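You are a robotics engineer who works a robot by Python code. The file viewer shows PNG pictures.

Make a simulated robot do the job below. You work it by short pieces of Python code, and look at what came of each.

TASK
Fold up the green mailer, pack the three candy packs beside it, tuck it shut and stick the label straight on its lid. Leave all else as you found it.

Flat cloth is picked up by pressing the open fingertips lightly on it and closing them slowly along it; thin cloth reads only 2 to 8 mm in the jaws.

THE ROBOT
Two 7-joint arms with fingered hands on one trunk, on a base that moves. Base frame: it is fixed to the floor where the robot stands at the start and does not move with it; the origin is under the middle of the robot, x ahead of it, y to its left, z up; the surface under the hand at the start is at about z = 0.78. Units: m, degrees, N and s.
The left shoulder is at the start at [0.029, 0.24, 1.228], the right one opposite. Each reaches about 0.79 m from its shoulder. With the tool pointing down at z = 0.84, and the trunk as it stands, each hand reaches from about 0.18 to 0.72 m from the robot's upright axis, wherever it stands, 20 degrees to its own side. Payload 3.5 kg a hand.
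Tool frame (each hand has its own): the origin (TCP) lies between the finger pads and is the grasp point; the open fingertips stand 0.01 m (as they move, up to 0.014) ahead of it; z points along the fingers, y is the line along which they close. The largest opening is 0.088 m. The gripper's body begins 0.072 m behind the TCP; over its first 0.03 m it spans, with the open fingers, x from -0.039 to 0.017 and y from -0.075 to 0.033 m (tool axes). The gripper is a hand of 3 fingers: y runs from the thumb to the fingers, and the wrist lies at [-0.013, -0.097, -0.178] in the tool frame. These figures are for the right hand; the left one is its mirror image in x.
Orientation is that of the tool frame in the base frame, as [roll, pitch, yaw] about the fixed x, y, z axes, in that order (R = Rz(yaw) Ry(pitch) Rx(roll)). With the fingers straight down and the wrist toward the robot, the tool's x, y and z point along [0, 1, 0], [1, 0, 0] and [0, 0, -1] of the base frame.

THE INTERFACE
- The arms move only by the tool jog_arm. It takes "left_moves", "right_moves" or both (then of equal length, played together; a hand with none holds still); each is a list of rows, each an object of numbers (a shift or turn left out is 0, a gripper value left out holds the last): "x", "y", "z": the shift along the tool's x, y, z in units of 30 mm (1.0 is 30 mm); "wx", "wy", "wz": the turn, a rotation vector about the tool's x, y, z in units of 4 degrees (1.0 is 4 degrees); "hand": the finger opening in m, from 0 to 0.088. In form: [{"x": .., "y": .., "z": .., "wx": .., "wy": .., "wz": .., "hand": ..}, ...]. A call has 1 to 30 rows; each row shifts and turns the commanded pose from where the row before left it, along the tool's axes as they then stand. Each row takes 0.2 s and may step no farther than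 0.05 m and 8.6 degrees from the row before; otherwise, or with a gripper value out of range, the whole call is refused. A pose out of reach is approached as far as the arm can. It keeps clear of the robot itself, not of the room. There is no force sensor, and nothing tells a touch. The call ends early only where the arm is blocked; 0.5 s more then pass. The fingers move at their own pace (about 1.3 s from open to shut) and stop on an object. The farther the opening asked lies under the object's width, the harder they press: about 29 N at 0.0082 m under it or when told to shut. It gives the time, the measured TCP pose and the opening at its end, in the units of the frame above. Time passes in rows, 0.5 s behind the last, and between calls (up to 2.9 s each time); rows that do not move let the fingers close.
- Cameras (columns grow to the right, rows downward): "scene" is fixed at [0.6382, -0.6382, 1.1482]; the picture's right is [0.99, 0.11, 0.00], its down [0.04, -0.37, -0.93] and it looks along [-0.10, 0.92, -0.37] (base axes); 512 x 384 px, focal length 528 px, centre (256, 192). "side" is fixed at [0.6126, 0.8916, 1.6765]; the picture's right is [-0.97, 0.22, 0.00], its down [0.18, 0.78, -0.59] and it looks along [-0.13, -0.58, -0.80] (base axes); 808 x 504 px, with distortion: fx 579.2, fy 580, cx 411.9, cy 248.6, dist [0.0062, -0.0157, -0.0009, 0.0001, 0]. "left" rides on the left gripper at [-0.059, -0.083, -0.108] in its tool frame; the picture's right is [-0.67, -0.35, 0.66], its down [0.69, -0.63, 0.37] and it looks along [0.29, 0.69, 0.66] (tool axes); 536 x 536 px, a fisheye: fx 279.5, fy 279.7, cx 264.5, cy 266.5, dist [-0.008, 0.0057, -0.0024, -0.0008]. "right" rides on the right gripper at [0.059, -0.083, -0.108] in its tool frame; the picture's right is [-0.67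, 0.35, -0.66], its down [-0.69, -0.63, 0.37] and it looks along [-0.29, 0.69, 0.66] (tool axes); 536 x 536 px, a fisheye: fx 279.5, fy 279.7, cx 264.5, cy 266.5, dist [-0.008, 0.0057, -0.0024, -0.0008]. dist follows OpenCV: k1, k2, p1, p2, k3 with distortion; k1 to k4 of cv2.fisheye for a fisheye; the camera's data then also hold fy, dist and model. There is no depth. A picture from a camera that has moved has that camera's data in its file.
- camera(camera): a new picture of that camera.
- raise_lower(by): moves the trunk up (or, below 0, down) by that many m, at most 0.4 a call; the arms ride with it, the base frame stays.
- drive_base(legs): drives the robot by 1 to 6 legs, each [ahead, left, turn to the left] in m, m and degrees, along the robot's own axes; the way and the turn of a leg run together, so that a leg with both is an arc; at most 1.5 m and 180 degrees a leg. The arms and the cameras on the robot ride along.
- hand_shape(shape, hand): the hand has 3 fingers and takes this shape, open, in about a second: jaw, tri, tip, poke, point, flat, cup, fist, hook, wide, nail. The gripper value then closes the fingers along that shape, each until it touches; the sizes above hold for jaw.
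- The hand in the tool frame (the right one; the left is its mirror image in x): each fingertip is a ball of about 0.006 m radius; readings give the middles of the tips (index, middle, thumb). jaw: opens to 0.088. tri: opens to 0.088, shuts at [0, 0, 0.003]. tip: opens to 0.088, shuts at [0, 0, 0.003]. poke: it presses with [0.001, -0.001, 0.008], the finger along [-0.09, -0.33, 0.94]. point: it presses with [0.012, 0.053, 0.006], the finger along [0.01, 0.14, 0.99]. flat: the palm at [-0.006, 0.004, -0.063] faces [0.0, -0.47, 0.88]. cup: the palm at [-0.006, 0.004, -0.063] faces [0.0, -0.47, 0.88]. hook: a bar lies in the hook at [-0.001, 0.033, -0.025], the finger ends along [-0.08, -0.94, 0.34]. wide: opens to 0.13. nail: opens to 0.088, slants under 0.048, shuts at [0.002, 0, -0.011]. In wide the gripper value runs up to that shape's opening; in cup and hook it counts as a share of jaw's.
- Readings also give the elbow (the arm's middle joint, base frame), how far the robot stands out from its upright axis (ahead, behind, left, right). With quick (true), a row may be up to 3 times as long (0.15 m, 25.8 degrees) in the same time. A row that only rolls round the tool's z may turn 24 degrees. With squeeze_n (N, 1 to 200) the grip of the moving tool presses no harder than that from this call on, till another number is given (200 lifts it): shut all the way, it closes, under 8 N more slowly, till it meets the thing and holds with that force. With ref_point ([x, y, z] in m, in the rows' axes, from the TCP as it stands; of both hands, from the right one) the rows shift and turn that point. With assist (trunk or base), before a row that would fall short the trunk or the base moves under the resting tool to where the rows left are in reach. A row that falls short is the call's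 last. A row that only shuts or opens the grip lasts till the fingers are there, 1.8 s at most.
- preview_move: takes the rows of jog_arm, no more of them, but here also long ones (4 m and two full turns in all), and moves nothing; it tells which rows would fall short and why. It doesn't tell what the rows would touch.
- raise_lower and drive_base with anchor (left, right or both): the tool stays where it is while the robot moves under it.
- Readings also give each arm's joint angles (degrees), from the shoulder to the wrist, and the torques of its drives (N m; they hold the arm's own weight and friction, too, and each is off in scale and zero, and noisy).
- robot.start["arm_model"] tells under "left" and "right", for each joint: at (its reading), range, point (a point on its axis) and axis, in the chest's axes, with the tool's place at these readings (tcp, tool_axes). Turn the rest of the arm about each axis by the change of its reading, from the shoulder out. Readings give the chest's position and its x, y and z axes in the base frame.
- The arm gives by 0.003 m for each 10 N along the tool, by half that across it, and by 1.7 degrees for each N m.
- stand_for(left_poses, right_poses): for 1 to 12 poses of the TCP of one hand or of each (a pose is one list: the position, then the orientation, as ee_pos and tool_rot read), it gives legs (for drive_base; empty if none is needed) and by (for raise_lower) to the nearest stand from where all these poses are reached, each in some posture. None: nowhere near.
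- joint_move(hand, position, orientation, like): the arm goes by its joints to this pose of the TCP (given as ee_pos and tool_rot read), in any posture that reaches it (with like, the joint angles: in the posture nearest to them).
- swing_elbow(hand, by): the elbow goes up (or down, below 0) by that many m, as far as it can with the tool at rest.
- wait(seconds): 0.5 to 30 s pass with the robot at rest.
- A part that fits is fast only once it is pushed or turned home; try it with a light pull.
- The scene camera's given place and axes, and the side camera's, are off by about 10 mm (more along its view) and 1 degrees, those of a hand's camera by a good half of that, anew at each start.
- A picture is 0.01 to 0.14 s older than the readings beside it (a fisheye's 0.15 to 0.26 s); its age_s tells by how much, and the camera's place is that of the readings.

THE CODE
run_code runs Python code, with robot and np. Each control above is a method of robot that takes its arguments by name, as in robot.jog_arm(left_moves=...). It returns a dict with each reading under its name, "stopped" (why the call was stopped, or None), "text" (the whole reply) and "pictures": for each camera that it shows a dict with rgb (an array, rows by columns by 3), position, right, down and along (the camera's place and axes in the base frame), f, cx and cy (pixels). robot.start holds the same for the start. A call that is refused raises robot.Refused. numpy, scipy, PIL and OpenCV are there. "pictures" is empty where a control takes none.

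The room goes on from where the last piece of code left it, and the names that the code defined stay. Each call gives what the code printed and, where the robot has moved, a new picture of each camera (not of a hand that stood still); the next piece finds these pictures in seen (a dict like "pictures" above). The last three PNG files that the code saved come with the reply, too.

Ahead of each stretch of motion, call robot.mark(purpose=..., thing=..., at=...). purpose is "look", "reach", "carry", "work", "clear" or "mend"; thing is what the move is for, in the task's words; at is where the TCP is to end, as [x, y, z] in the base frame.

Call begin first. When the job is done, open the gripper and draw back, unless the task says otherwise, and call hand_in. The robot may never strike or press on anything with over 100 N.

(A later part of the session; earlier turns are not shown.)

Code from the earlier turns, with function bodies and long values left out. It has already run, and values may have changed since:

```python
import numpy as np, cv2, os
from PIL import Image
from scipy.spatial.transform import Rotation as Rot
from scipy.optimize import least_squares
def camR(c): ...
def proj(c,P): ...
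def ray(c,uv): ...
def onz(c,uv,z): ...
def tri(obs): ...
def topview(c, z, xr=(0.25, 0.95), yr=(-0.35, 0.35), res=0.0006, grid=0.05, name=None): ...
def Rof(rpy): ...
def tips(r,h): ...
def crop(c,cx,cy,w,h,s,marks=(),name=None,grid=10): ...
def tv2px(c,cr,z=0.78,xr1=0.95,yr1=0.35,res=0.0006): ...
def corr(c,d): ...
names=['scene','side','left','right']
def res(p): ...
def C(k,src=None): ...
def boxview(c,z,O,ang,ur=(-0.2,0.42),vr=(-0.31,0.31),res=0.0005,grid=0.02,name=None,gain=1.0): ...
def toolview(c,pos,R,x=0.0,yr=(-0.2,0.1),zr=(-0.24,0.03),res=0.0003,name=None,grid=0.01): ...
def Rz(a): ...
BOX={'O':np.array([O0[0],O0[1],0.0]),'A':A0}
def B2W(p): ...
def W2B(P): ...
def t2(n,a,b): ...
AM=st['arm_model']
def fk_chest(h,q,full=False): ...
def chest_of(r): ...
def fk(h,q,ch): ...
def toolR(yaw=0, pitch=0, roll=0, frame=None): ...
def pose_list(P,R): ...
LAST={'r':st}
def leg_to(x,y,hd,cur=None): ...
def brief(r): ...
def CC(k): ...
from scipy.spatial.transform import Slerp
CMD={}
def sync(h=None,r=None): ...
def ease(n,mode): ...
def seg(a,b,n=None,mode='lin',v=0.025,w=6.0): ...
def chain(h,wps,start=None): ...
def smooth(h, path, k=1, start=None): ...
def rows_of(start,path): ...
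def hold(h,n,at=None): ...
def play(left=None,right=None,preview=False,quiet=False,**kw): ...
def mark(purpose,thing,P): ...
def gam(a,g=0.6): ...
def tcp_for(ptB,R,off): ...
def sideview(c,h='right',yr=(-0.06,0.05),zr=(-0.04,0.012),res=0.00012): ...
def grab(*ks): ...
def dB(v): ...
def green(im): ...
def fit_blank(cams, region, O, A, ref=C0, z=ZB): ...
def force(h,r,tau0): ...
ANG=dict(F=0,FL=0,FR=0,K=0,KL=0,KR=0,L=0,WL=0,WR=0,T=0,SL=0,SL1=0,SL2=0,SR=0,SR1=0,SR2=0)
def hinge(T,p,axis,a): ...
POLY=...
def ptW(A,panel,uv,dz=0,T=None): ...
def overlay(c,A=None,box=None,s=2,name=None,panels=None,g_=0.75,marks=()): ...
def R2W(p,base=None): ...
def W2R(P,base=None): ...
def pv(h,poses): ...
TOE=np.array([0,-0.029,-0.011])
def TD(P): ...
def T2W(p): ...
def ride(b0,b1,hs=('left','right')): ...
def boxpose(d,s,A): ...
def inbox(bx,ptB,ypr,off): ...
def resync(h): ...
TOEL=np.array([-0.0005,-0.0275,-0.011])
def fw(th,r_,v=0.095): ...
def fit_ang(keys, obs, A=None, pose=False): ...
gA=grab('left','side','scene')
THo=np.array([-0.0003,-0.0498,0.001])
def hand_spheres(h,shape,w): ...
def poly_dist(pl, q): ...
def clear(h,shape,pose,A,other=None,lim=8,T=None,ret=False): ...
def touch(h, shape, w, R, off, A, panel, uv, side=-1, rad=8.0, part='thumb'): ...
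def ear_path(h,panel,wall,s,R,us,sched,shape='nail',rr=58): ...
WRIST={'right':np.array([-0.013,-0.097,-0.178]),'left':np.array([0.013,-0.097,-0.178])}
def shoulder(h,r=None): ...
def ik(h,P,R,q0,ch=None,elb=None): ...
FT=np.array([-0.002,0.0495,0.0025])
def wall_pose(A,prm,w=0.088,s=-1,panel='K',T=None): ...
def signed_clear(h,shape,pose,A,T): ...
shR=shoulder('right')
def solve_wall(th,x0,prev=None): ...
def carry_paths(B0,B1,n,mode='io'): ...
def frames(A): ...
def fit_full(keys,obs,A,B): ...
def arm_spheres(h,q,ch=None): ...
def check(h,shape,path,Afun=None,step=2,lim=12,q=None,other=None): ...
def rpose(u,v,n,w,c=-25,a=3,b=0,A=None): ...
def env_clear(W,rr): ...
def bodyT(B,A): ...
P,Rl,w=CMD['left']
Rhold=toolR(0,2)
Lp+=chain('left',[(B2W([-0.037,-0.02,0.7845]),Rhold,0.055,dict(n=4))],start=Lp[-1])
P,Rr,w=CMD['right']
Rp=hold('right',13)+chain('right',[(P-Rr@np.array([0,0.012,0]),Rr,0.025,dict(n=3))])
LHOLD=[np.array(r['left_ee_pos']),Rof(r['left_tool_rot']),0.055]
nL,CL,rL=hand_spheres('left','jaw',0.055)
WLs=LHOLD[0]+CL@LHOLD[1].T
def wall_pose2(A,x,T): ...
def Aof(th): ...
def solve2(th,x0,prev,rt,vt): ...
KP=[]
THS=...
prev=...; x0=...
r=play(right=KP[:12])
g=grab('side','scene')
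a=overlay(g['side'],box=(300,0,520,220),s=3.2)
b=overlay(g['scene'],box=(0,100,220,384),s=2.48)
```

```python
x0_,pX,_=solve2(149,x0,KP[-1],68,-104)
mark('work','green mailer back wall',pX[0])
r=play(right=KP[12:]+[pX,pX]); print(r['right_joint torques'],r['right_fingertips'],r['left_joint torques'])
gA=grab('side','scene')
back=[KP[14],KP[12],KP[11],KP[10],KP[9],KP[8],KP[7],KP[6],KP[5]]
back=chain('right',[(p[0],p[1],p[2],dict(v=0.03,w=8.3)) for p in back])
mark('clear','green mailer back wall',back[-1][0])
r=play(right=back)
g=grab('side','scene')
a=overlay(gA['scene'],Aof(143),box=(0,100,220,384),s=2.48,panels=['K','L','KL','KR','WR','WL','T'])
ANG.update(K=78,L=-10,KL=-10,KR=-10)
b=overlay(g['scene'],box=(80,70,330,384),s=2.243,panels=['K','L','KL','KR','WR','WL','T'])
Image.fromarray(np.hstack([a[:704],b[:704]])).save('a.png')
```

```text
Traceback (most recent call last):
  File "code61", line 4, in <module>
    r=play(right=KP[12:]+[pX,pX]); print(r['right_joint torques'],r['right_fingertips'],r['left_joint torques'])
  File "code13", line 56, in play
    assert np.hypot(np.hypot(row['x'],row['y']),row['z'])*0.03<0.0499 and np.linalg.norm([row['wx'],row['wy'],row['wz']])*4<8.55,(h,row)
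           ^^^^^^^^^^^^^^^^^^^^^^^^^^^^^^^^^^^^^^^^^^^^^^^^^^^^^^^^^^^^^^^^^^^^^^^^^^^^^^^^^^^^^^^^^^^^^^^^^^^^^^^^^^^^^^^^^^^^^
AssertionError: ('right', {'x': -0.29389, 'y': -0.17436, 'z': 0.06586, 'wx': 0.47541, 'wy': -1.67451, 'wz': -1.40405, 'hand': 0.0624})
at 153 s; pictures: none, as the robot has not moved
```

```python
_play0=play
def play(left=None,right=None,**kw):
    paths={h:list(p) for h,p in (('left',left),('right',right)) if p}
    n=max(len(p) for p in paths.values())
    for h in paths: paths[h]+=[paths[h][-1]]*(n-len(paths[h]))
    out={h:[] for h in paths}; cur={h:CMD[h] for h in paths}
    for i in range(n):
        k=1
        for h in paths:
            a,b=cur[h],paths[h][i]
            k=max(k,int(np.ceil(np.linalg.norm(b[0]-a[0])/0.048)),int(np.ceil(np.degrees(Rot.from_matrix(a[1].T@b[1]).magnitude())/8.45)))
        for h in paths: out[h]+=seg(cur[h],paths[h][i],n=k); cur[h]=out[h][-1]
    return _play0(out.get('left'),out.get('right'),**kw)
mark('work','green mailer back wall',pX[0])
r=play(right=KP[12:]+[pX,pX]); print(r['right_joint torques'],r['right_fingertips'],r['left_joint torques'])
gA=grab('side','scene')
back=[KP[14],KP[12],KP[11],KP[10],KP[9],KP[8],KP[7],KP[6],KP[5]]
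mark('clear','green mailer back wall',back[-1][0])
r=play(right=back)
g=grab('side','scene')
a=overlay(gA['scene'],Aof(143),box=(0,100,220,384),s=2.48,panels=['K','L','KL','KR','WR','WL','T'])
ANG.update(K=78,L=-10,KL=-10,KR=-10)
b=overlay(g['scene'],box=(80,70,330,384),s=2.243,panels=['K','L','KL','KR','WR','WL','T'])
Image.fromarray(np.hstack([a[:704],b[:704]])).save('a.png')
```

```text
t 155.5 stopped None base [-0.0576, -0.2051, 12.7]
  left B [-0.0367 -0.0203  0.793 ] [179.2, 0.3, 100.0] w 0.0572 jaw q [38.1, 13.9, -58.8, 109.0, 37.7, -117.4, 107.2] elb [-0.2249  0.2597  0.9003]
  right B [ 0.002  -0.1296  0.8345] [171.7, -60.0, 143.4] w 0.062 jaw q [20.0, 14.2, 6.7, 88.3, 114.6, -105.7, 24.6] elb [-0.2702 -0.3204  0.8756]
  err right [ 1.9 -1.9  6.5] [-1.1 -0.  -0.9] tipsB [[0.029, -0.1031, 0.8405], [0.0383, -0.1039, 0.8309], [-0.0276, -0.1489, 0.8311]]
[2.32, 3.6, -1.83, 2.24, -1.44, -2.24, -0.03] [[0.0056, 0.0378, 0.0031], [-0.0062, 0.0441, 0.0028], [0.0002, -0.0355, 0.0021]] [-0.55, 2.08, -2.1, -2.77, 1.83, 0.11, -0.35]
t 158.6 stopped None base [-0.0577, -0.2051, 12.7]
  left B [-0.036  -0.0195  0.7926] [179.4, 0.2, 100.1] w 0.0559 jaw q [38.0, 13.8, -58.8, 109.1, 37.6, -117.8, 107.3] elb [-0.2224  0.2567  0.9038]
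  right B [ 0.11   -0.1141  0.8683] [-84.4, -35.0, 26.1] w 0.0473 jaw q [38.2, 23.3, -5.0, 65.2, 118.4, -97.8, 89.3] elb [-0.1781 -0.3381  0.9303]
  err right [ 1.2 -0.2  3. ] [ 0.1  0.3 -0.2] tipsB [[0.1287, -0.1027, 0.8473], [0.1168, -0.1047, 0.8388], [0.0936, -0.1188, 0.8934]]
at 159 s; pictures: scene, right, side, a.png
```

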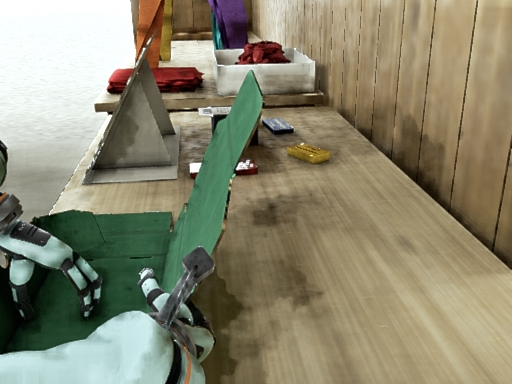

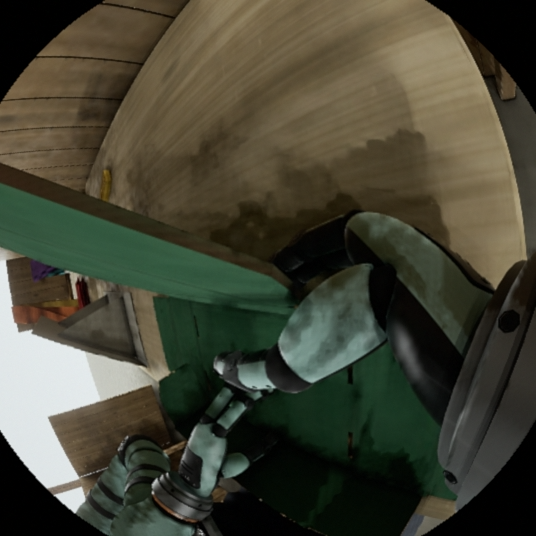

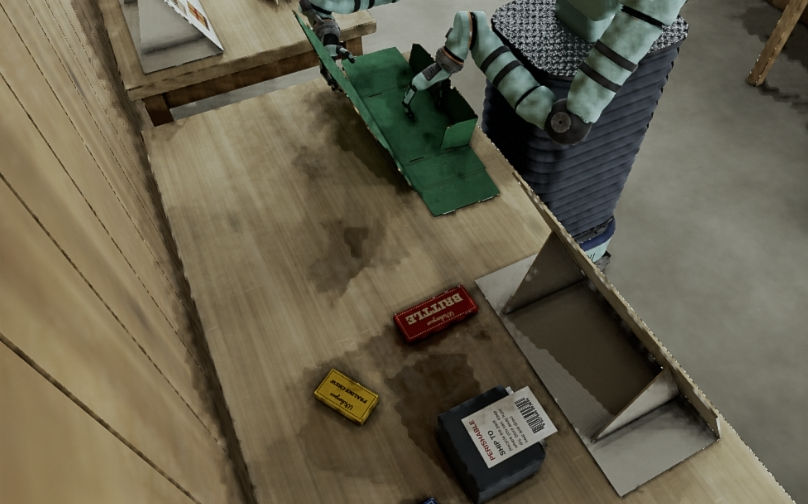

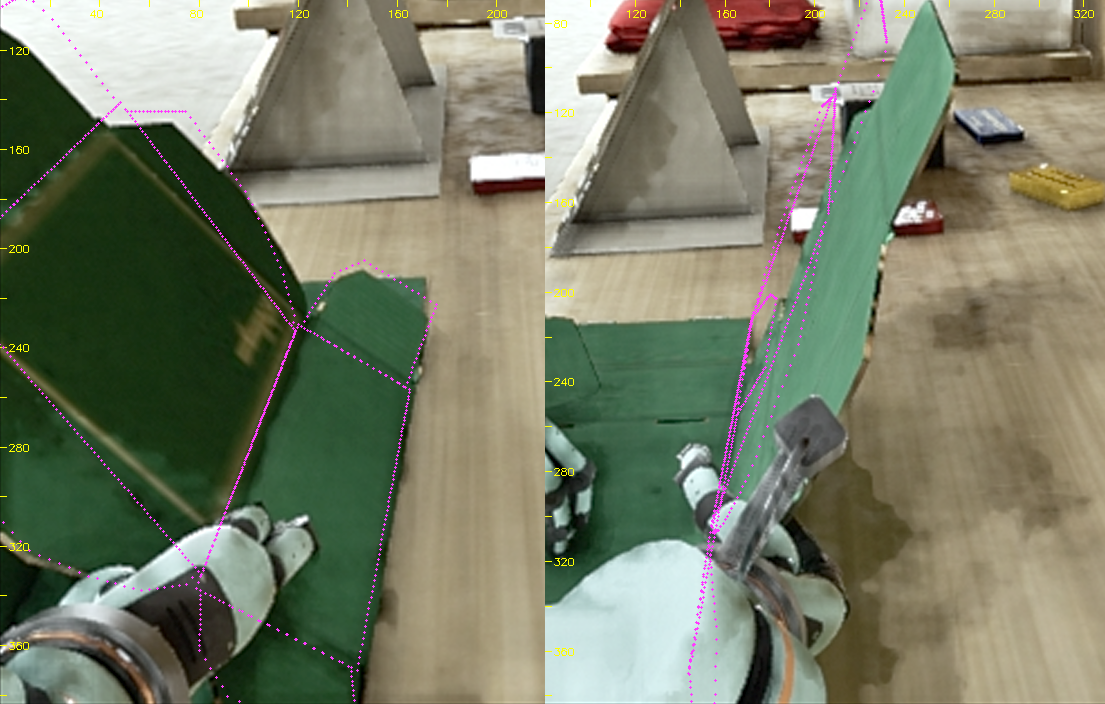

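```python
g={k:CC(k) for k in ['side','scene','right']}
ANG.update(K=67,L=-7,KL=-8,KR=-8)
a=overlay(g['scene'],box=(130,60,290,330),s=3,panels=['K','L','KL','WR','WL','T']); b=overlay(g['side'],box=(280,0,500,220),s=3.682,panels=['K','L','KL','WL','T','F','FL','B'])
Image.fromarray(np.hstack([a[:810],b[:810]])).save('a.png')
r=LAST['r']; print(clear('right','jaw',[np.array(r['right_ee_pos']),Rof(r['right_tool_rot']),0.048],ANG,lim=12),r['right_joint torques'])
```

```text
K:middle0=4 L:middle0=8 KR:palm=4 WR:thumb2=5 [11.62, 5.23, 2.51, 4.92, 0.44, 0.37, 0.03]
at 159 s; pictures: a.png
```

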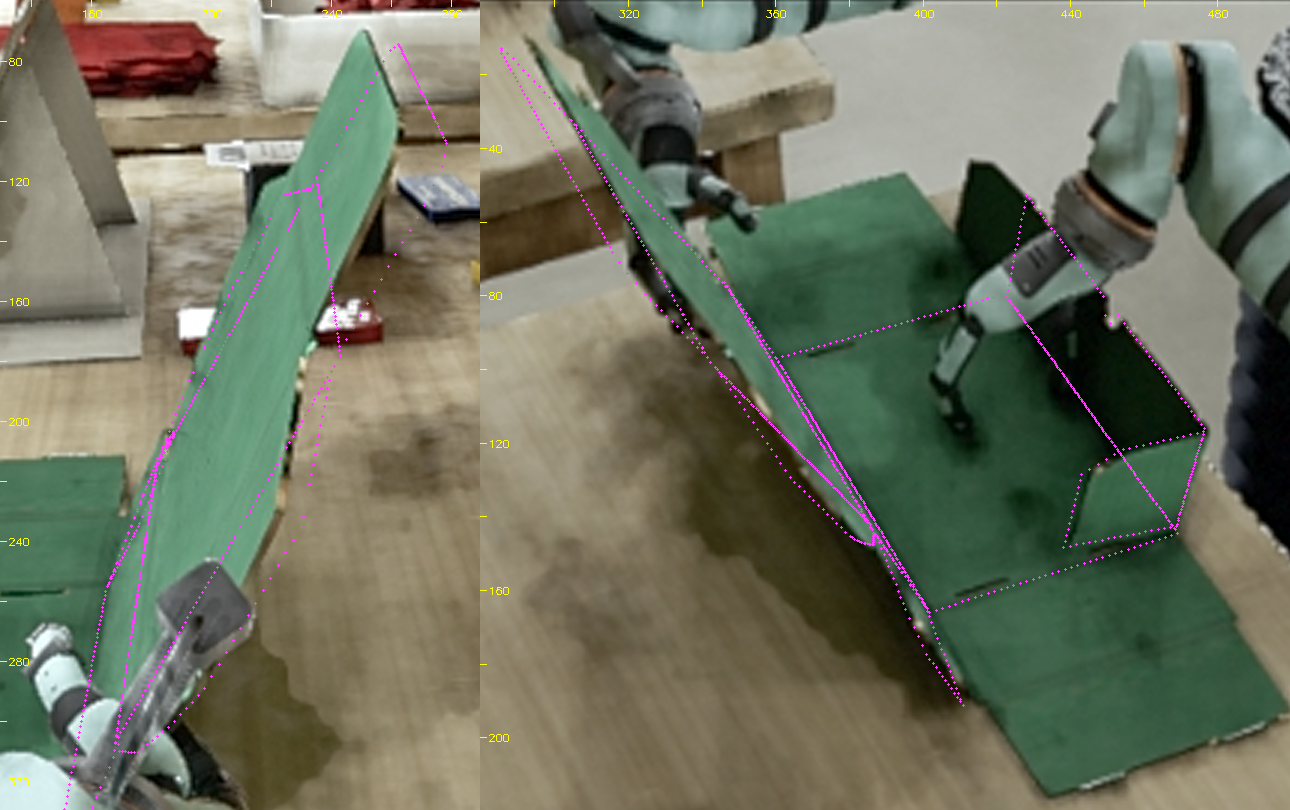

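```python
ANG.update(K=67,L=-2,KL=-3,KR=-3,F=80,FL=89,FR=3,bp=0,br=0,bz=0,pu=0.081)
def panel_d(W,rr,T,keys=None):
    Bc=np.c_[W2B(W),np.ones(len(W))]; D={}; Q={}
    for k in (keys or POLY):
        q=(Bc@np.linalg.inv(T[k]).T)[:,:3]*1000; pd=poly_dist(POLY[k],q[:,:2]); Q[k]=(q,pd)
        D[k]=np.hypot(pd,np.abs(q[:,2]))-1.5-rr*1000
    return D,Q
def solve_push(h,shape,w,A,contacts,prev,Rpref,other=None,keys=None,wr=0.12,wp=0.03,marg=5,free_w=False,tol={}):
    # contacts: list of (digit names, panel, target uv, side): that digit touches that face
    T=frames(A); sh=shoulder(h)
    if other is not None:
        _,C2,r2=hand_spheres(other[0],other[1],other[2][2]); W2=other[2][0]+C2@other[2][1].T
    def mk(x): return [prev[0]+x[:3]/1000,prev[1]@Rot.from_rotvec(np.radians(x[3:6])).as_matrix(),(float(np.clip(x[6],0,88))/1000 if free_w else w)]
    def f(x):
        p=mk(x); n,Cn,rr=hand_spheres(h,shape,p[2]); W=p[0]+Cn@p[1].T; D,Q=panel_d(W,rr,T,keys); e=[]
        M={k:np.full(len(n),float(tol.get(k,marg))) for k in D}
        for dg,pn,uv,side in contacts:
            m=np.array([s.startswith(dg) for s in n]); q,pd=Q[pn]
            tipi=[int(np.argmax(n==d_+'0')) for d_ in (dg if isinstance(dg,tuple) else (dg,))]
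            dd=np.where(pd>0,np.hypot(pd,np.maximum(side*q[:,2],0)),side*q[:,2])-1.5-rr*1000
            D[pn]=np.where(m,dd,D[pn]); M[pn][m]=0
            m0=np.array([s.startswith(dg) and s[-1] in '01' for s in n])
            e.append([dd[m0].min()*2]); e.append((q[tipi,:2].mean(0)-np.array(uv))*0.35); e.append([0.15*(side*q[tipi,2]-8).min()])
        for k in D: e.append(np.maximum(M[k]-D[k],0))
        for k,d in env_clear(W,rr).items(): e.append(np.maximum((6 if k=='tab' else 15)-d,0))
        if other is not None: e.append(np.maximum(15-(np.linalg.norm(W[:,None]-W2,axis=-1)-rr[:,None]-r2).min(1)*1000,0))
        e.append([max(0,np.linalg.norm(p[0]+p[1]@WRIST[h]-sh)-0.565)*500])
        e.append(x[3:6]*wr); e.append(np.degrees(Rot.from_matrix(Rpref.T@p[1]).as_rotvec())*wp)
        if free_w: e.append([(x[6]-w*1000)*0.05,max(0,x[6]-87),max(0,-x[6])])
        return np.concatenate(e)
    n,Cn,rr=hand_spheres(h,shape,prev[2] if free_w else w); dg,pn,uv,side=contacts[0]
    tip=np.mean([Cn[int(np.argmax(n==d_+'0'))] for d_ in (dg if isinstance(dg,tuple) else (dg,))],0)
    x0=np.r_[(ptW(A,pn,uv,dz=side*12,T=T)-prev[1]@tip-prev[0])*1000,0,0,0]
    if free_w: x0=np.r_[x0,prev[2]*1000]
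    s=least_squares(f,x0,max_nfev=25,x_scale=3.0); return mk(s.x)
def ypr(R):
    R0=np.array([[0,1,0],[1,0,0],[0,0,-1.]]).T; M=Rz(-BOX['A'])@R@R0.T; a=Rot.from_matrix(M).as_euler('ZXY',degrees=True); return np.round([a[0],-a[2],a[1]]).astype(int).tolist()
LH=[B2W([0.005,0.042,0.7855]),toolR(-90,1),0.08]
print(clear('left','jaw',LH,ANG,lim=15))
ALL=('thumb','index','middle'); prev=[B2W([0.12,-0.18,0.83]),toolR(75,35,15),0.004]; KE=[]
SCH=[(-3,67),(12,72),(28,76),(45,78),(62,78),(79,76),(96,73),(112,70),(127,67),(140,65),(150,63),(157,62)]
for a_,K_ in SCH:
    A=dict(ANG,KR=a_,K=K_)
    prev=solve_push('right','jaw',0.004,A,[(ALL,'KR',(81+42,-178),-1)],prev,toolR(75,30),('left','jaw',LH),keys=['K','L','KR','WR','SR','SR2','B','FR']); KE.append(prev)
    print(a_,W2B(prev[0]).round(3),ypr(prev[1]),clear('right','jaw',prev,A,('left','jaw',LH),lim=5))
```

```text
B:thumb0=-6 table:thumb0=-3
-3 [ 0.115 -0.18   0.814] [75, 34, 18] KR:index1=0
12 [ 0.096 -0.183  0.822] [75, 34, 18] KR:index1=-0
28 [ 0.077 -0.182  0.827] [75, 33, 17] KR:index1=-0
45 [ 0.06  -0.175  0.83 ] [75, 33, 15] KR:index1=0
62 [ 0.046 -0.165  0.833] [75, 33, 14] KR:index1=0
79 [ 0.039 -0.15   0.837] [75, 32, 14] KR:index1=0
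96 [ 0.037 -0.132  0.84 ] [75, 32, 13] KR:index0=0
112 [ 0.04  -0.117  0.842] [75, 32, 12] KR:middle1=-0
127 [ 0.046 -0.103  0.843] [75, 32, 11] KR:middle0=0
140 [ 0.054 -0.092  0.841] [75, 32, 11] KR:middle0=0
150 [ 0.062 -0.084  0.839] [75, 32, 10] KR:middle0=0
157 [ 0.067 -0.079  0.837] [75, 31, 9] KR:middle0=0
at 159 s; pictures: none, as the robot has not moved
```

```python
resync('right')
P,Rl,w=CMD['left']
Lp=smooth('left',chain('left',[(P+[0,0,0.02],Rl,None,dict(n=2)),(B2W([0.0,0.038,0.803]),toolR(-88,1),0.08,dict(n=11))]))+chain('left',[(*LH,dict(n=3))],start=[B2W([0.0,0.038,0.803]),toolR(-88,1),0.08])
P,Rr,w=CMD['right']; print(ypr(Rr))
Rp=chain('right',[(P+dB([0.002,-0.045,0.01]),Rr,None,dict(n=3)),(P+dB([0.005,-0.095,0.012]),Slerp([0,1],Rot.from_matrix([Rr,KE[0][1]]))([0.2]).as_matrix()[0],None,dict(n=3)),(KE[0][0]+dB([0.018,-0.04,0.012]),KE[0][1],0.004,dict(n=8)),(KE[0][0]+dB([0.008,0,0.002]),KE[0][1],0.004,dict(n=2))])
Rp=smooth('right',Rp)
check('right','jaw',Rp,step=2,lim=5); check('left','jaw',Lp,step=4,lim=5)
r=play(Lp,Rp+KE,preview=True)
```

```text
[-74, -96, 35]
0 [38, 25, -4, 64, 120, -99, 89]  K:middle0=4 KR:middle0=4 
2 [39, 28, -3, 62, 124, -103, 87]  KR:middle0=3 
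4 [40, 29, 1, 58, 125, -107, 72]   
6 [42, 28, 6, 54, 123, -110, 51]   
8 [43, 26, 10, 50, 120, -110, 25]   
10 [45, 24, 14, 47, 118, -111, -1]   
12 [45, 23, 18, 45, 118, -113, -26]   
14 [43, 19, 19, 49, 116, -112, -37]   
15 [42, 17, 18, 52, 114, -110, -37]   
0 [38, 14, -60, 110, 36, -117, 108]  B:thumb0=2 F:thumb0=4 table:thumb0=5 
4 [44, 28, -61, 114, 42, -93, 82]   
8 [49, 38, -61, 109, 61, -65, 34]   
12 [50, 36, -52, 95, 97, -72, -19]   
15 [49, 35, -52, 91, 99, -72, -25]  B:thumb0=-6 table:thumb0=-3 
37 rows; every row is in reach
left fingertips at the last pose, as now bent (base frame): [[0.366, -0.1, 0.78], [0.38, -0.098, 0.781], [0.359, -0.033, 0.781]]
right fingertips at the last pose, as now bent (base frame): [[0.446, -0.148, 0.85], [0.46, -0.149, 0.846], [0.441, -0.199, 0.818]]
at 159 s; pictures: scene, side
```

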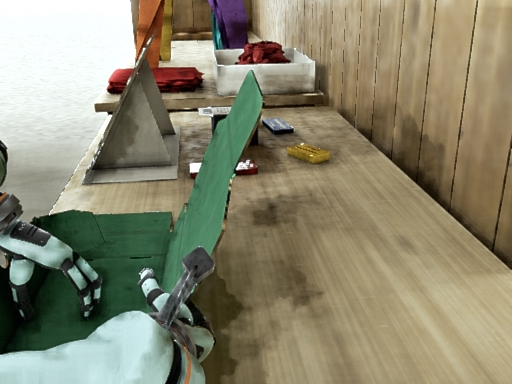

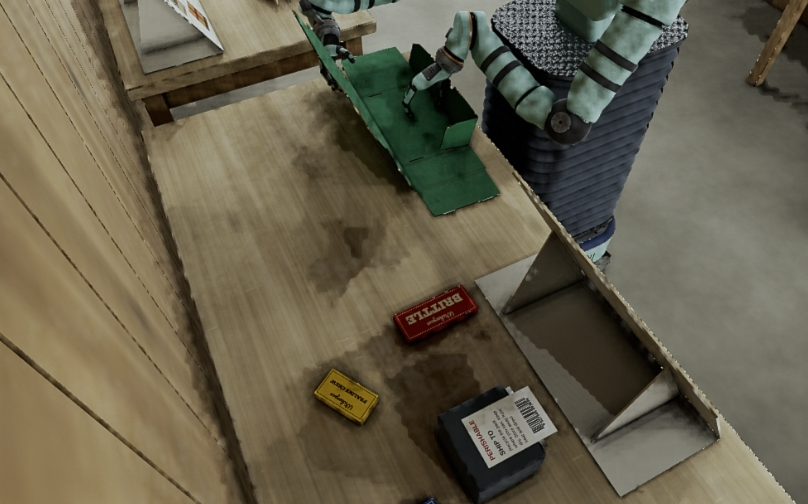

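```python
mark('reach','green mailer right back ear',Rp[-1][0])
r=play(Lp,Rp,quiet=True)
mark('work','green mailer right back ear',KE[-1][0])
r=play(right=KE+[KE[-1]]); print(r['left_joint torques'])
ANG.update(KR=157,K=62)
g=grab('side','scene','left')
a=overlay(g['left'],box=(100,0,450,300),s=2,panels=['K','L','KR','WR','B','SR','FR']); b=overlay(g['side'],box=(280,0,500,200),s=3,panels=['K','L','KR','B','T','F','FL','SL','SL2'])
Image.fromarray(np.hstack([a[:600],b[:600]])).save('a.png')
```

```text
t 167.9 stopped None base [-0.0577, -0.2051, 12.7]
  left B [0.0057 0.0423 0.7903] [179.0, -0.1, 10.2] w 0.0788 jaw q [62.1, 42.2, -71.3, 92.4, 105.7, -54.2, -27.6] elb [-0.1443  0.37    1.0385]
  right B [ 0.0651 -0.0796  0.8343] [148.7, -9.6, 174.9] w 0.0046 jaw q [27.7, 13.1, -0.6, 86.1, 103.5, -90.5, -30.4] elb [-0.2335 -0.3022  0.8871]
  err right [-2.3 -0.2 -2.8] [ 0.2  0.2 -0. ] tipsB [[0.0626, -0.0704, 0.837], [0.0759, -0.0737, 0.8332], [0.0627, -0.0859, 0.8275]]
[6.65, 4.91, 0.4, -1.23, -1.03, -0.89, -0.18]
at 168 s; pictures: scene, right, left, side, a.png
```

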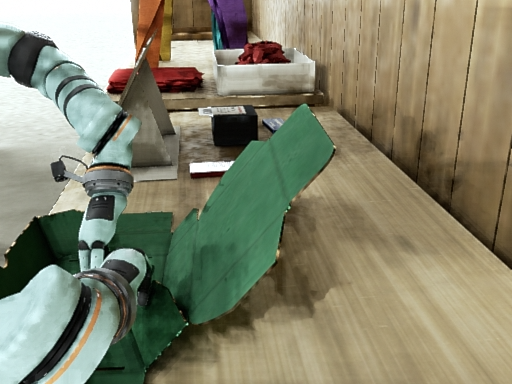

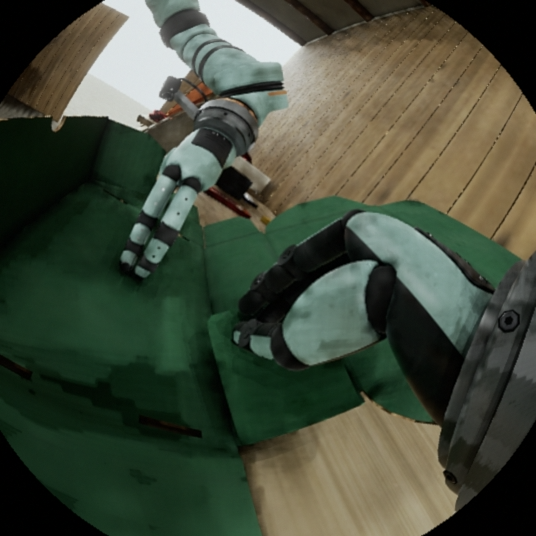

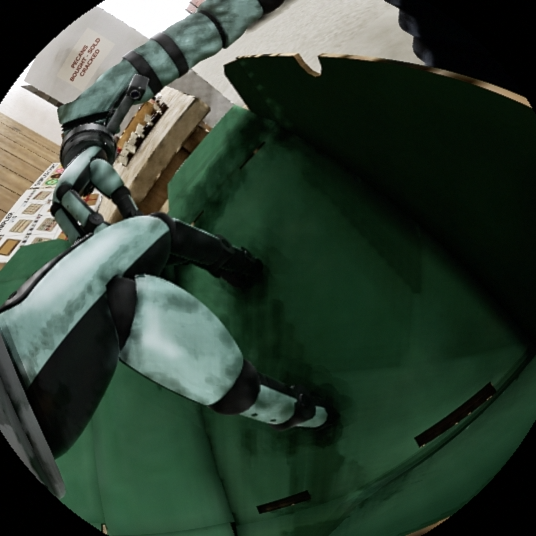

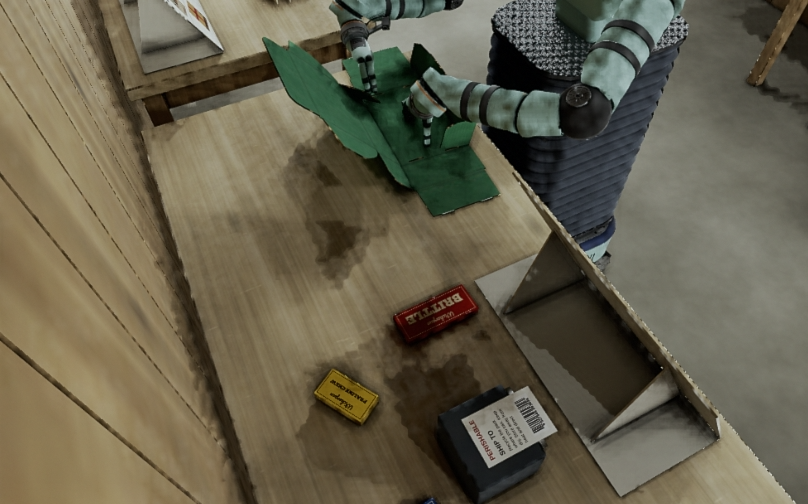

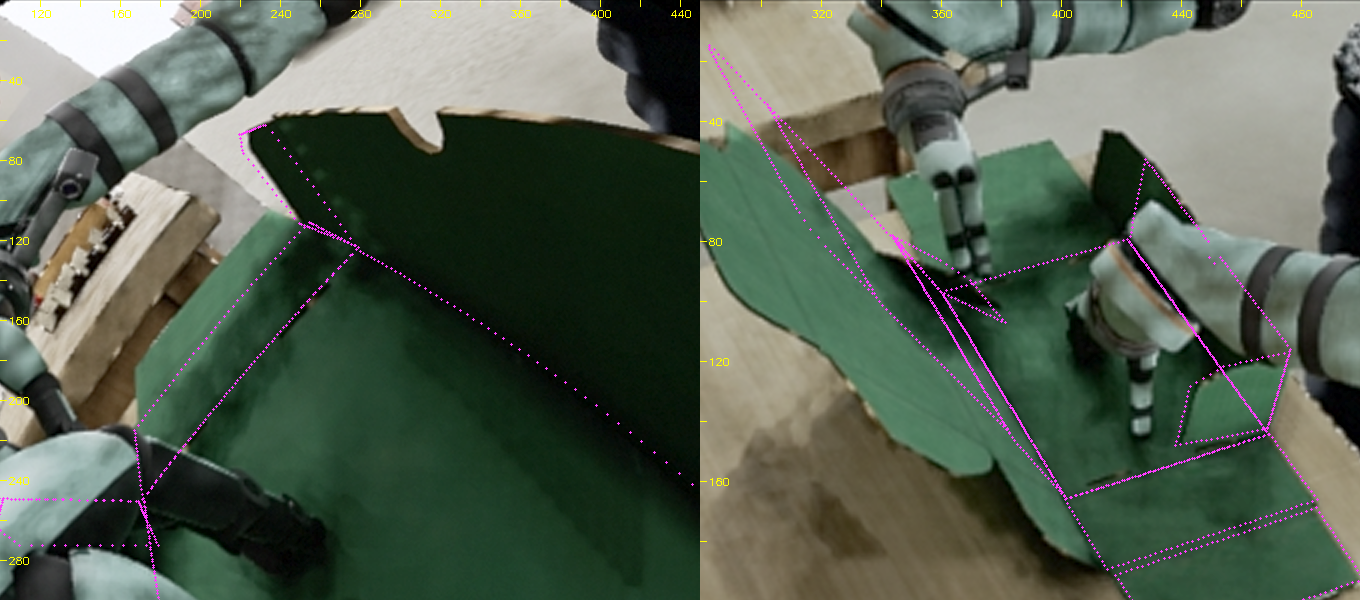

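```python
g={k:CC(k) for k in names}
A1=fit_ang(['K','L','KR'],[(g['right'],'KR',(84,-199),(209,317)),(g['right'],'K',(157,-122),(364,403)),(g['scene'],'K',(157,-122),(188,324)),(g['scene'],'L',(315,-113),(287,209)),(g['scene'],'WL',(286,180),(249,141))],A=dict(ANG,K=45,KR=135))
ANG.update(K=60,KR=80)
LHm=[np.array(LAST['r']['left_ee_pos']),Rof(LAST['r']['left_tool_rot']),0.08]
prev=[B2W([-0.11,-0.18,0.83]),toolR(60,25,0),0.004]; FE=[]
SCH=[(3,80),(18,83),(34,86),(50,87),(66,86),(82,84),(98,81),(114,78),(128,75),(141,73),(151,71),(158,70)]
for a_,F_ in SCH:
    A=dict(ANG,FR=a_,F=F_)
    prev=solve_push('right','jaw',0.004,A,[(ALL,'FR',(-81-42,-178),-1)],prev,toolR(65,25,-8 if a_<60 else 10),('left','jaw',LHm),keys=['F','FR','KR','SR','SR2','B']); FE.append(prev)
    print(a_,W2B(prev[0]).round(3),ypr(prev[1]),clear('right','jaw',prev,A,('left','jaw',LHm),lim=5))
P,Rr,w=CMD['right']
Rp=chain('right',[(B2W([0.047,-0.10,0.845]),Rr,None,dict(n=2)),(B2W([0.03,-0.135,0.85]),Rr,None,dict(n=2)),(B2W([0.0,-0.175,0.865]),Rr,None,dict(n=3)),(B2W([-0.075,-0.225,0.86]),FE[0][1],None,dict(n=4)),(FE[0][0]+dB([-0.022,-0.025,0.012]),FE[0][1],None,dict(n=3)),(FE[0][0]+dB([-0.01,0,0.003]),FE[0][1],None,dict(n=2))])
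Rp=smooth('right',Rp); check('right','jaw',Rp,step=2,lim=8)
```

```text
{'K': np.float64(46.3), 'L': np.float64(4.8), 'KR': np.float64(154.3)} [-2.3  1.  -2.6 -0.9  3.  -0.6  1.7 -4.2  2.3  0.2]
3 [-0.112 -0.182  0.821] [61, 28, -5] FR:middle1=0
18 [-0.091 -0.184  0.825] [61, 31, -7] FR:middle1=-0
34 [-0.071 -0.181  0.826] [61, 32, -7] FR:middle1=-0
50 [-0.054 -0.173  0.827] [61, 32, -8] FR:middle1=0
66 [-0.042 -0.16   0.828] [61, 33, -7] FR:index1=0
82 [-0.035 -0.148  0.83 ] [62, 33, -5] FR:index1=-0
98 [-0.033 -0.133  0.833] [62, 33, -4] FR:index1=-0
114 [-0.036 -0.116  0.836] [62, 33, -3] FR:index1=0
128 [-0.043 -0.101  0.837] [62, 32, -2] FR:index0=0
141 [-0.052 -0.09   0.837] [62, 32, -2] FR:index0=0
151 [-0.061 -0.082  0.835] [63, 31, -1] FR:index0=0
158 [-0.068 -0.077  0.834] [63, 31, 0] FR:index0=0
0 [26, 14, 0, 88, 105, -91, -29]  KR:thumb2=-10 
2 [22, 18, 1, 94, 109, -93, -27]  KR:thumb0=-7 
4 [19, 22, 3, 98, 114, -95, -26]  KR:middle0=2 
6 [14, 25, 6, 104, 117, -96, -25]   
8 [4, 23, 11, 116, 111, -94, -26]   
10 [-7, 18, 16, 126, 105, -92, -31]   
12 [-15, 13, 15, 131, 103, -91, -37]   
14 [-18, 9, 13, 132, 100, -91, -40]   
15 [-17, 7, 11, 131, 97, -91, -40]
at 168 s; pictures: none, as the robot has not moved
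```

```python
mark('reach','green mailer right front ear',Rp[-1][0])
r=play(right=Rp,quiet=True)
g0=grab('scene')
mark('work','green mailer right front ear',FE[-1][0])
r=play(right=FE+[FE[-1]])
gA=grab('left')
P,Rr,w=CMD['right']
Rp=smooth('right',chain('right',[(B2W([-0.047,-0.098,0.838]),Rr,None,dict(n=2)),(B2W([-0.035,-0.135,0.838]),Rr,None,dict(n=2)),(B2W([-0.025,-0.20,0.84]),toolR(75,28),None,dict(n=3)),(B2W([-0.005,-0.30,0.825]),toolR(90,20),None,dict(n=5,mode='out'))]))
mark('reach','green mailer right side wall',Rp[-1][0])
r=play(right=Rp)
g=grab('side','scene','left','right')
ANG.update(K=60,L=2,KR=87,FR=88,F=75)
a=overlay(g['right'],box=(0,100,400,536),s=1.6,panels=['K','KR','B','SR','SR2','FR','F']); b=overlay(g['side'],box=(280,0,500,200),s=3.49,panels=['K','L','KR','B','T','F','FL','FR'])
Image.fromarray(np.hstack([a[:697],b[:697]])).save('a.png')
```

```text
t 174.6 stopped None base [-0.0577, -0.2051, 12.7]
  left B [0.0059 0.0422 0.7903] [179.0, -0.1, 10.2] w 0.0788 jaw q [62.0, 42.0, -71.3, 92.0, 105.8, -54.2, -27.9] elb [-0.143   0.3672  1.0388]
  right B [-0.0679 -0.0762  0.8325] [149.0, 0.5, 162.8] w 0.0041 jaw q [-3.0, 14.1, -10.9, 124.5, 78.8, -70.6, -28.1] elb [-0.3994 -0.327   0.8605]
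  err right [ 0.1  0.9 -1.1] [ 0.  -0.3 -0.1] tipsB [[-0.0679, -0.0646, 0.8337], [-0.054, -0.0725, 0.8336], [-0.0705, -0.0824, 0.8257]]
t 177.5 stopped None base [-0.0577, -0.2051, 12.7]
  left B [0.006  0.0419 0.7902] [179.0, -0.1, 10.2] w 0.0787 jaw q [61.9, 42.1, -71.2, 92.1, 105.8, -54.1, -27.9] elb [-0.1457  0.371   1.042 ]
  right B [-0.0055 -0.2994  0.8217] [160.1, 0.0, -170.0] w 0.005 jaw q [17.3, 47.1, -2.7, 86.0, 136.7, -104.9, -49.6] elb [-0.2806 -0.4649  0.9551]
  err right [-0.5  0.6 -3.3] [ 0.1 -0.   0. ] tipsB [[-0.0108, -0.2907, 0.8221], [0.0052, -0.2898, 0.8208], [-0.005, -0.3073, 0.8164]]
at 177 s; pictures: scene, right, side, a.png
```

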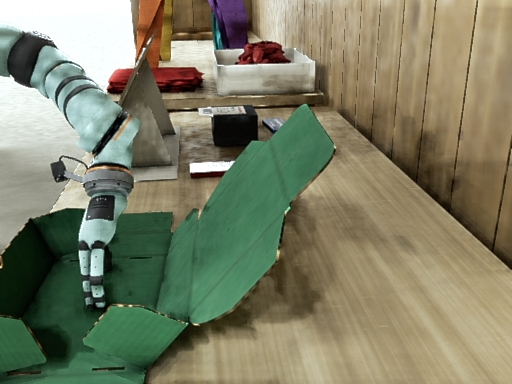

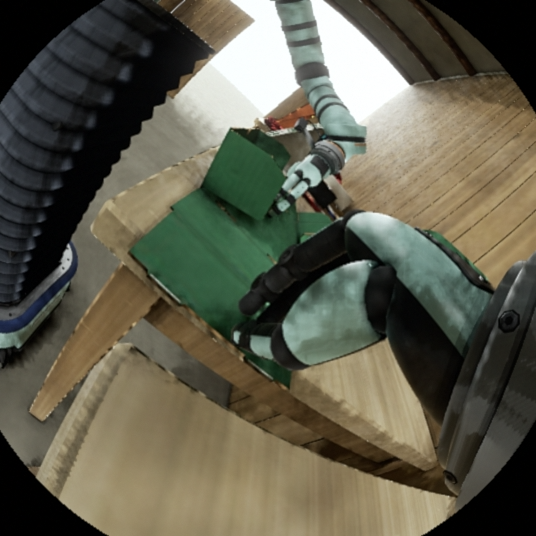

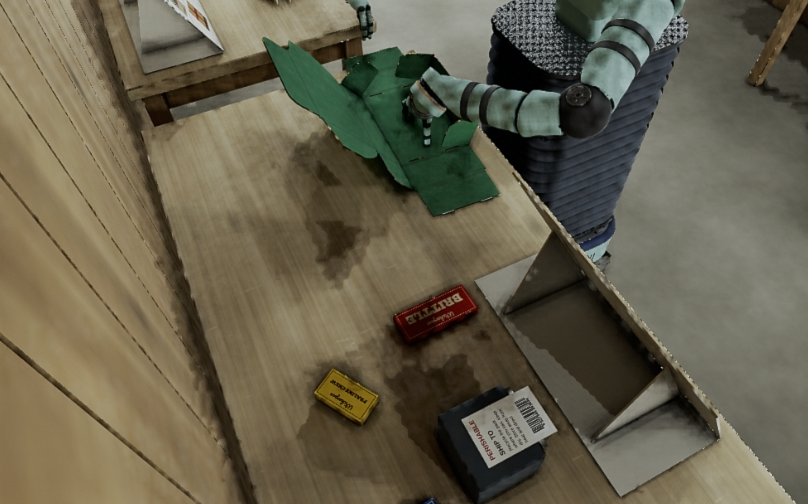

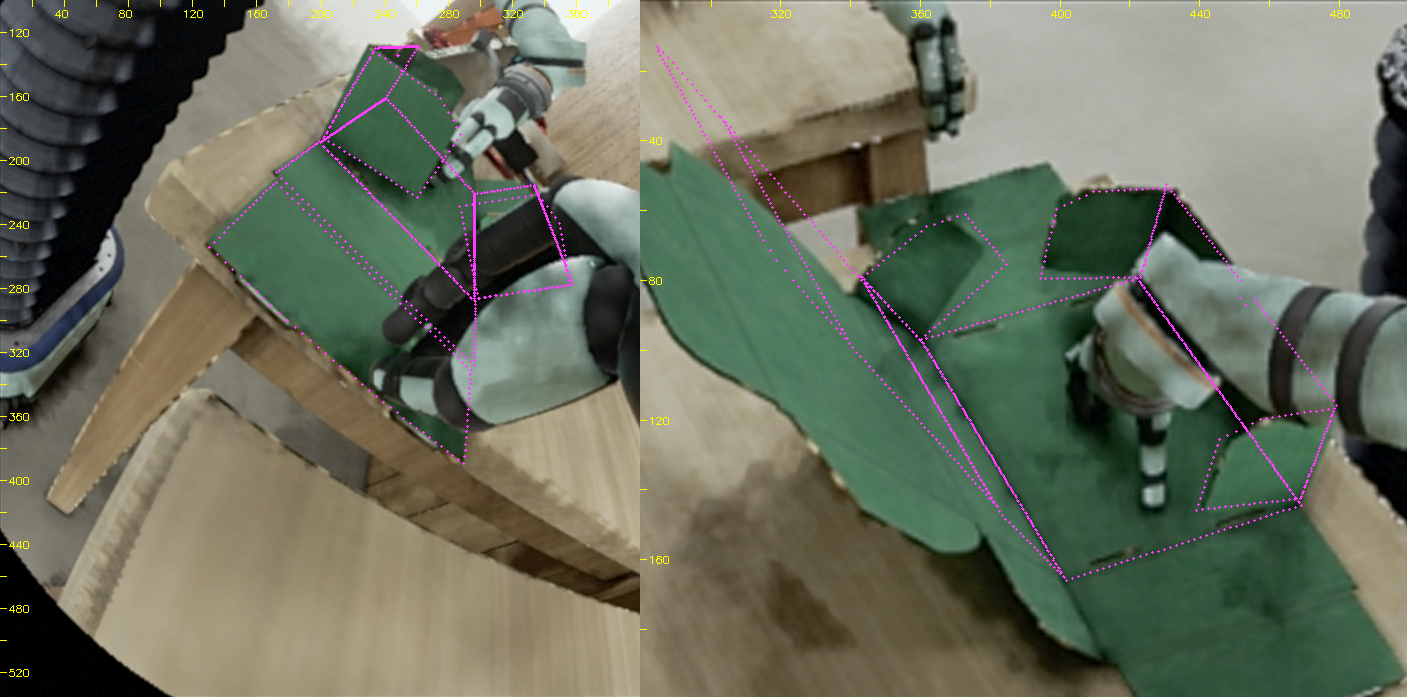

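```python
import inspect
ANG['K']=46; ANG['KR']=85; ANG['L']=4; ANG['F']=74
from PIL import Image
cs=grab('scene','side','left','right')
print(type(cs), len(cs))
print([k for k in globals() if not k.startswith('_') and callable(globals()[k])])
```

```text
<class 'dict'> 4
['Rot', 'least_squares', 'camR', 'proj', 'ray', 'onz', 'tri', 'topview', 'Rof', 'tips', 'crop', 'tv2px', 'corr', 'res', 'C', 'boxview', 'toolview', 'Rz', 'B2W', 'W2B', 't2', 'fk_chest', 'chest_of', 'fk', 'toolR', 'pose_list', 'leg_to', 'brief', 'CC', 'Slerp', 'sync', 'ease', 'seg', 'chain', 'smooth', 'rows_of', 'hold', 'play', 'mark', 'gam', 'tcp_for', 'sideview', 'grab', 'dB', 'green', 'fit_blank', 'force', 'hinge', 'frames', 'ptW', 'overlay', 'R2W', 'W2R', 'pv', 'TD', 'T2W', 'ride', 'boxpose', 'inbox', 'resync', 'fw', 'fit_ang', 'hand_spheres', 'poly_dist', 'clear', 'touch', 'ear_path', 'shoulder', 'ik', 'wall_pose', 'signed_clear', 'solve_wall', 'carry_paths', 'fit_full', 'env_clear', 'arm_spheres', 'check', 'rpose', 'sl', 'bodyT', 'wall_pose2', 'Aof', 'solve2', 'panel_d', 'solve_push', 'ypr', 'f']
at 177 s; pictures: none, as the robot has not moved
```

```python
overlay(cs['scene'],s=2,name='a.png')
overlay(cs['side'],s=2,name='b.png',box=(300,0,808,400))
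Image.fromarray(np.hstack([gam(cs['left']['rgb'],0.75),gam(cs['right']['rgb'],0.75)])).save('c.png')
```

```text
at 177 s; pictures: a.png, b.png, c.png
```

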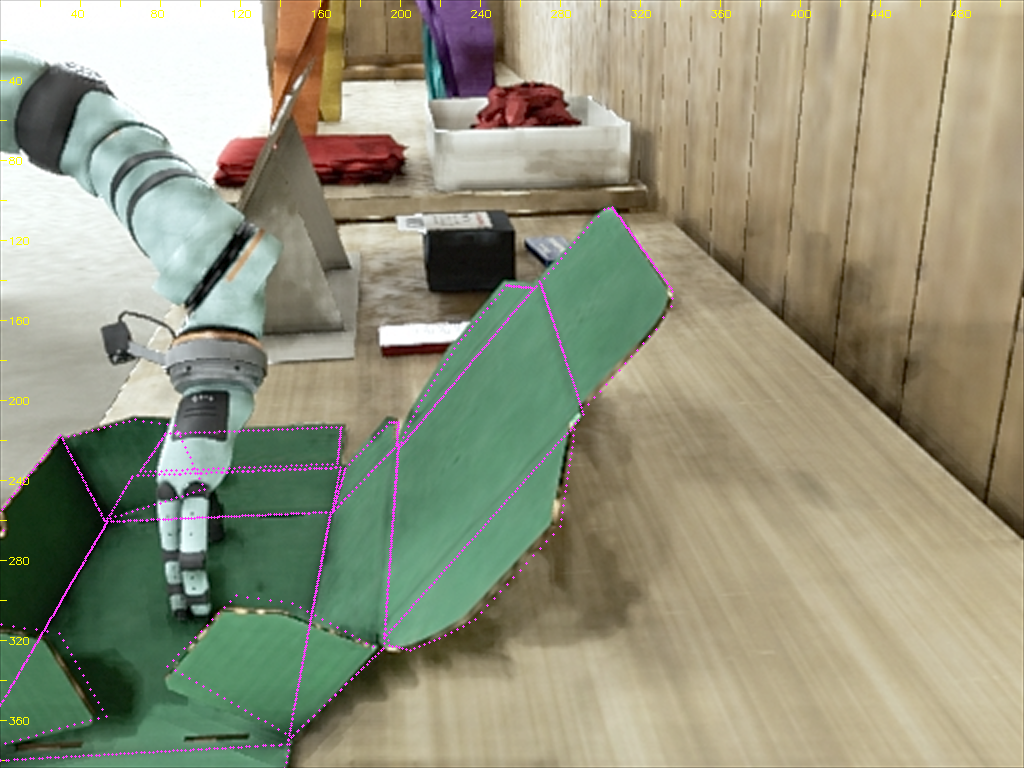

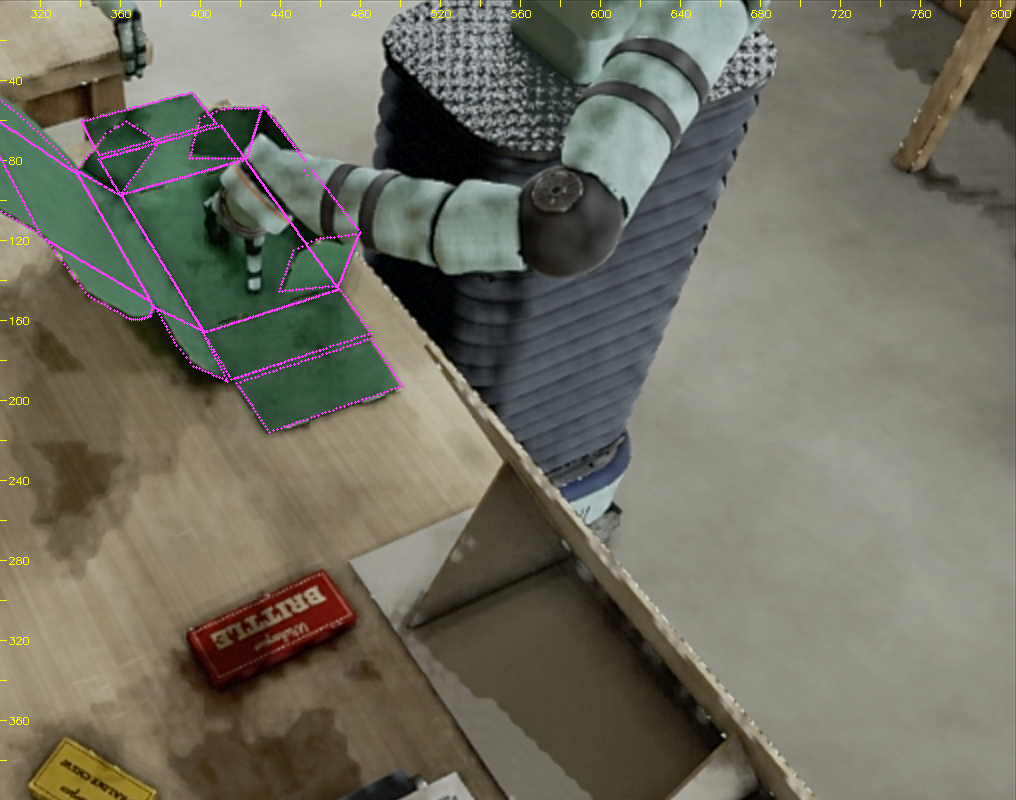

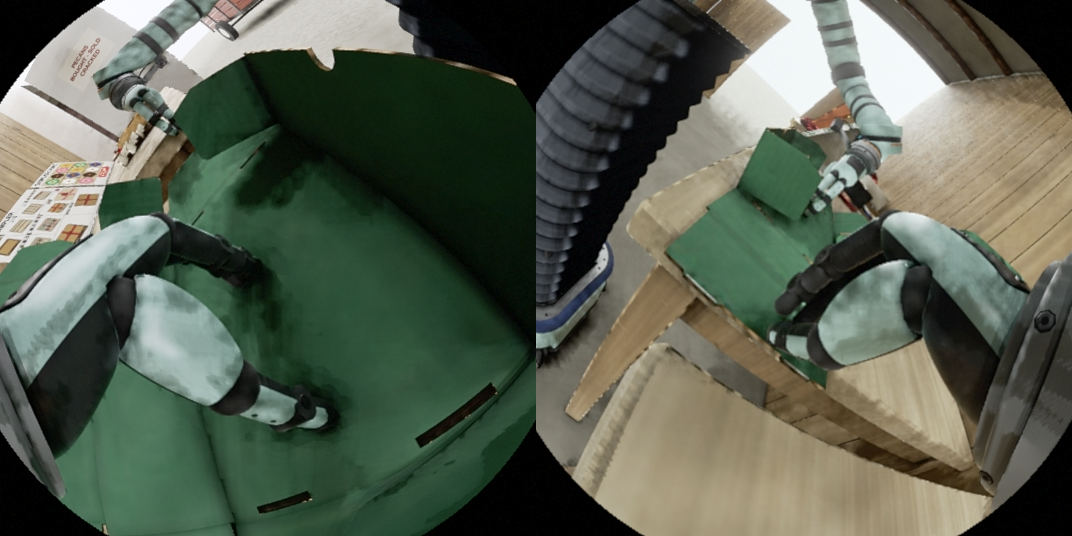

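```python
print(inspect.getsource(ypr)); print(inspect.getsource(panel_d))
print(type(KE),type(FE))
def show(D):
    it=D.items() if isinstance(D,dict) else enumerate(D)
    for k,p in it:
        try: print(k,np.round(W2B(p[0]),4),np.round(ypr(p[1])),round(p[2],3))
        except Exception as e: print(k,p)
show(KE); print(); show(FE)
print(TOE,TOEL,THo,FT,WRIST,ALL)
print(LAST['r'].keys())
print(AM['left']['range'],AM['right']['range'])
```

```text
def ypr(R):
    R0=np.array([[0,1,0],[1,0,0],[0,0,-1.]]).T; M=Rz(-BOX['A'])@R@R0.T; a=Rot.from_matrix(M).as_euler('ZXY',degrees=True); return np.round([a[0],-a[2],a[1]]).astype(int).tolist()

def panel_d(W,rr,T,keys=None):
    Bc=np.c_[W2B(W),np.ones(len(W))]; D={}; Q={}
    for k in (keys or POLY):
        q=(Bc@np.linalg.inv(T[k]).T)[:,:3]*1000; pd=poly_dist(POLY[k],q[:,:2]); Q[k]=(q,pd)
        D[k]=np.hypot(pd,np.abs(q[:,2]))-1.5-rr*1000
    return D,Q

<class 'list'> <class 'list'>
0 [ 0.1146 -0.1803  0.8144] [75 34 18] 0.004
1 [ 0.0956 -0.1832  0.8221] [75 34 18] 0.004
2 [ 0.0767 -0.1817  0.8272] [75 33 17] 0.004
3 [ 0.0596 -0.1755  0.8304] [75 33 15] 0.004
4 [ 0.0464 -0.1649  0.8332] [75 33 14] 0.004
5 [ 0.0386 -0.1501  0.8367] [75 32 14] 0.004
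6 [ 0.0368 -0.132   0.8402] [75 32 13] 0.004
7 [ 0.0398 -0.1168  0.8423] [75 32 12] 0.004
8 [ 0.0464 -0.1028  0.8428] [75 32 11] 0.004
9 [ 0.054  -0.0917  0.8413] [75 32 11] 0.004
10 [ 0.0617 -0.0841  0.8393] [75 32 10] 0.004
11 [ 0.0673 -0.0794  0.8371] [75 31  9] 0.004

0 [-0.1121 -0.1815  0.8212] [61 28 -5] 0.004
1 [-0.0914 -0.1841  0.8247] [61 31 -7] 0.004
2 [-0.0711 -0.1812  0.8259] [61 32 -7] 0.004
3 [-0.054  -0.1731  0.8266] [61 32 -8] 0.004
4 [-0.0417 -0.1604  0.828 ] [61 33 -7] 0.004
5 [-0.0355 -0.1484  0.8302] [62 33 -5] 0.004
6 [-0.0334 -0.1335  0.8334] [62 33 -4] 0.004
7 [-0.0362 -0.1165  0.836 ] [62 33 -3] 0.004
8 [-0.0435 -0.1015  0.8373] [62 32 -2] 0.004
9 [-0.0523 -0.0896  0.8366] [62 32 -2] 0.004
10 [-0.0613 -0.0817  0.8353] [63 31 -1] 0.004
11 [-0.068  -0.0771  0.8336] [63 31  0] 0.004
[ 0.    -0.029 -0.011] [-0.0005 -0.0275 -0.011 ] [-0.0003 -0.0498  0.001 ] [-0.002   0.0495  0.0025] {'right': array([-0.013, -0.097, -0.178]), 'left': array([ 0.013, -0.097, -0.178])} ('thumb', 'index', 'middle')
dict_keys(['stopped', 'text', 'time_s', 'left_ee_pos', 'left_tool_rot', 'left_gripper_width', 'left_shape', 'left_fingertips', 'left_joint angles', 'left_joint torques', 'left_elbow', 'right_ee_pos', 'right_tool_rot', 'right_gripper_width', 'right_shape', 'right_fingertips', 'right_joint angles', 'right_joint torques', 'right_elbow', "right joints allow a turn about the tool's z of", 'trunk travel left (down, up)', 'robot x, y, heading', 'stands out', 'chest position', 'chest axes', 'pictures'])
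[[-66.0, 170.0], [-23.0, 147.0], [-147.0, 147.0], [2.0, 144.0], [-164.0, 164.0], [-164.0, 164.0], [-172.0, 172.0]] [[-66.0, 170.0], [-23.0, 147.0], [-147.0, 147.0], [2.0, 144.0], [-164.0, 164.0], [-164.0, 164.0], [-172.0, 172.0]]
at 177 s; pictures: none, as the robot has not moved
```

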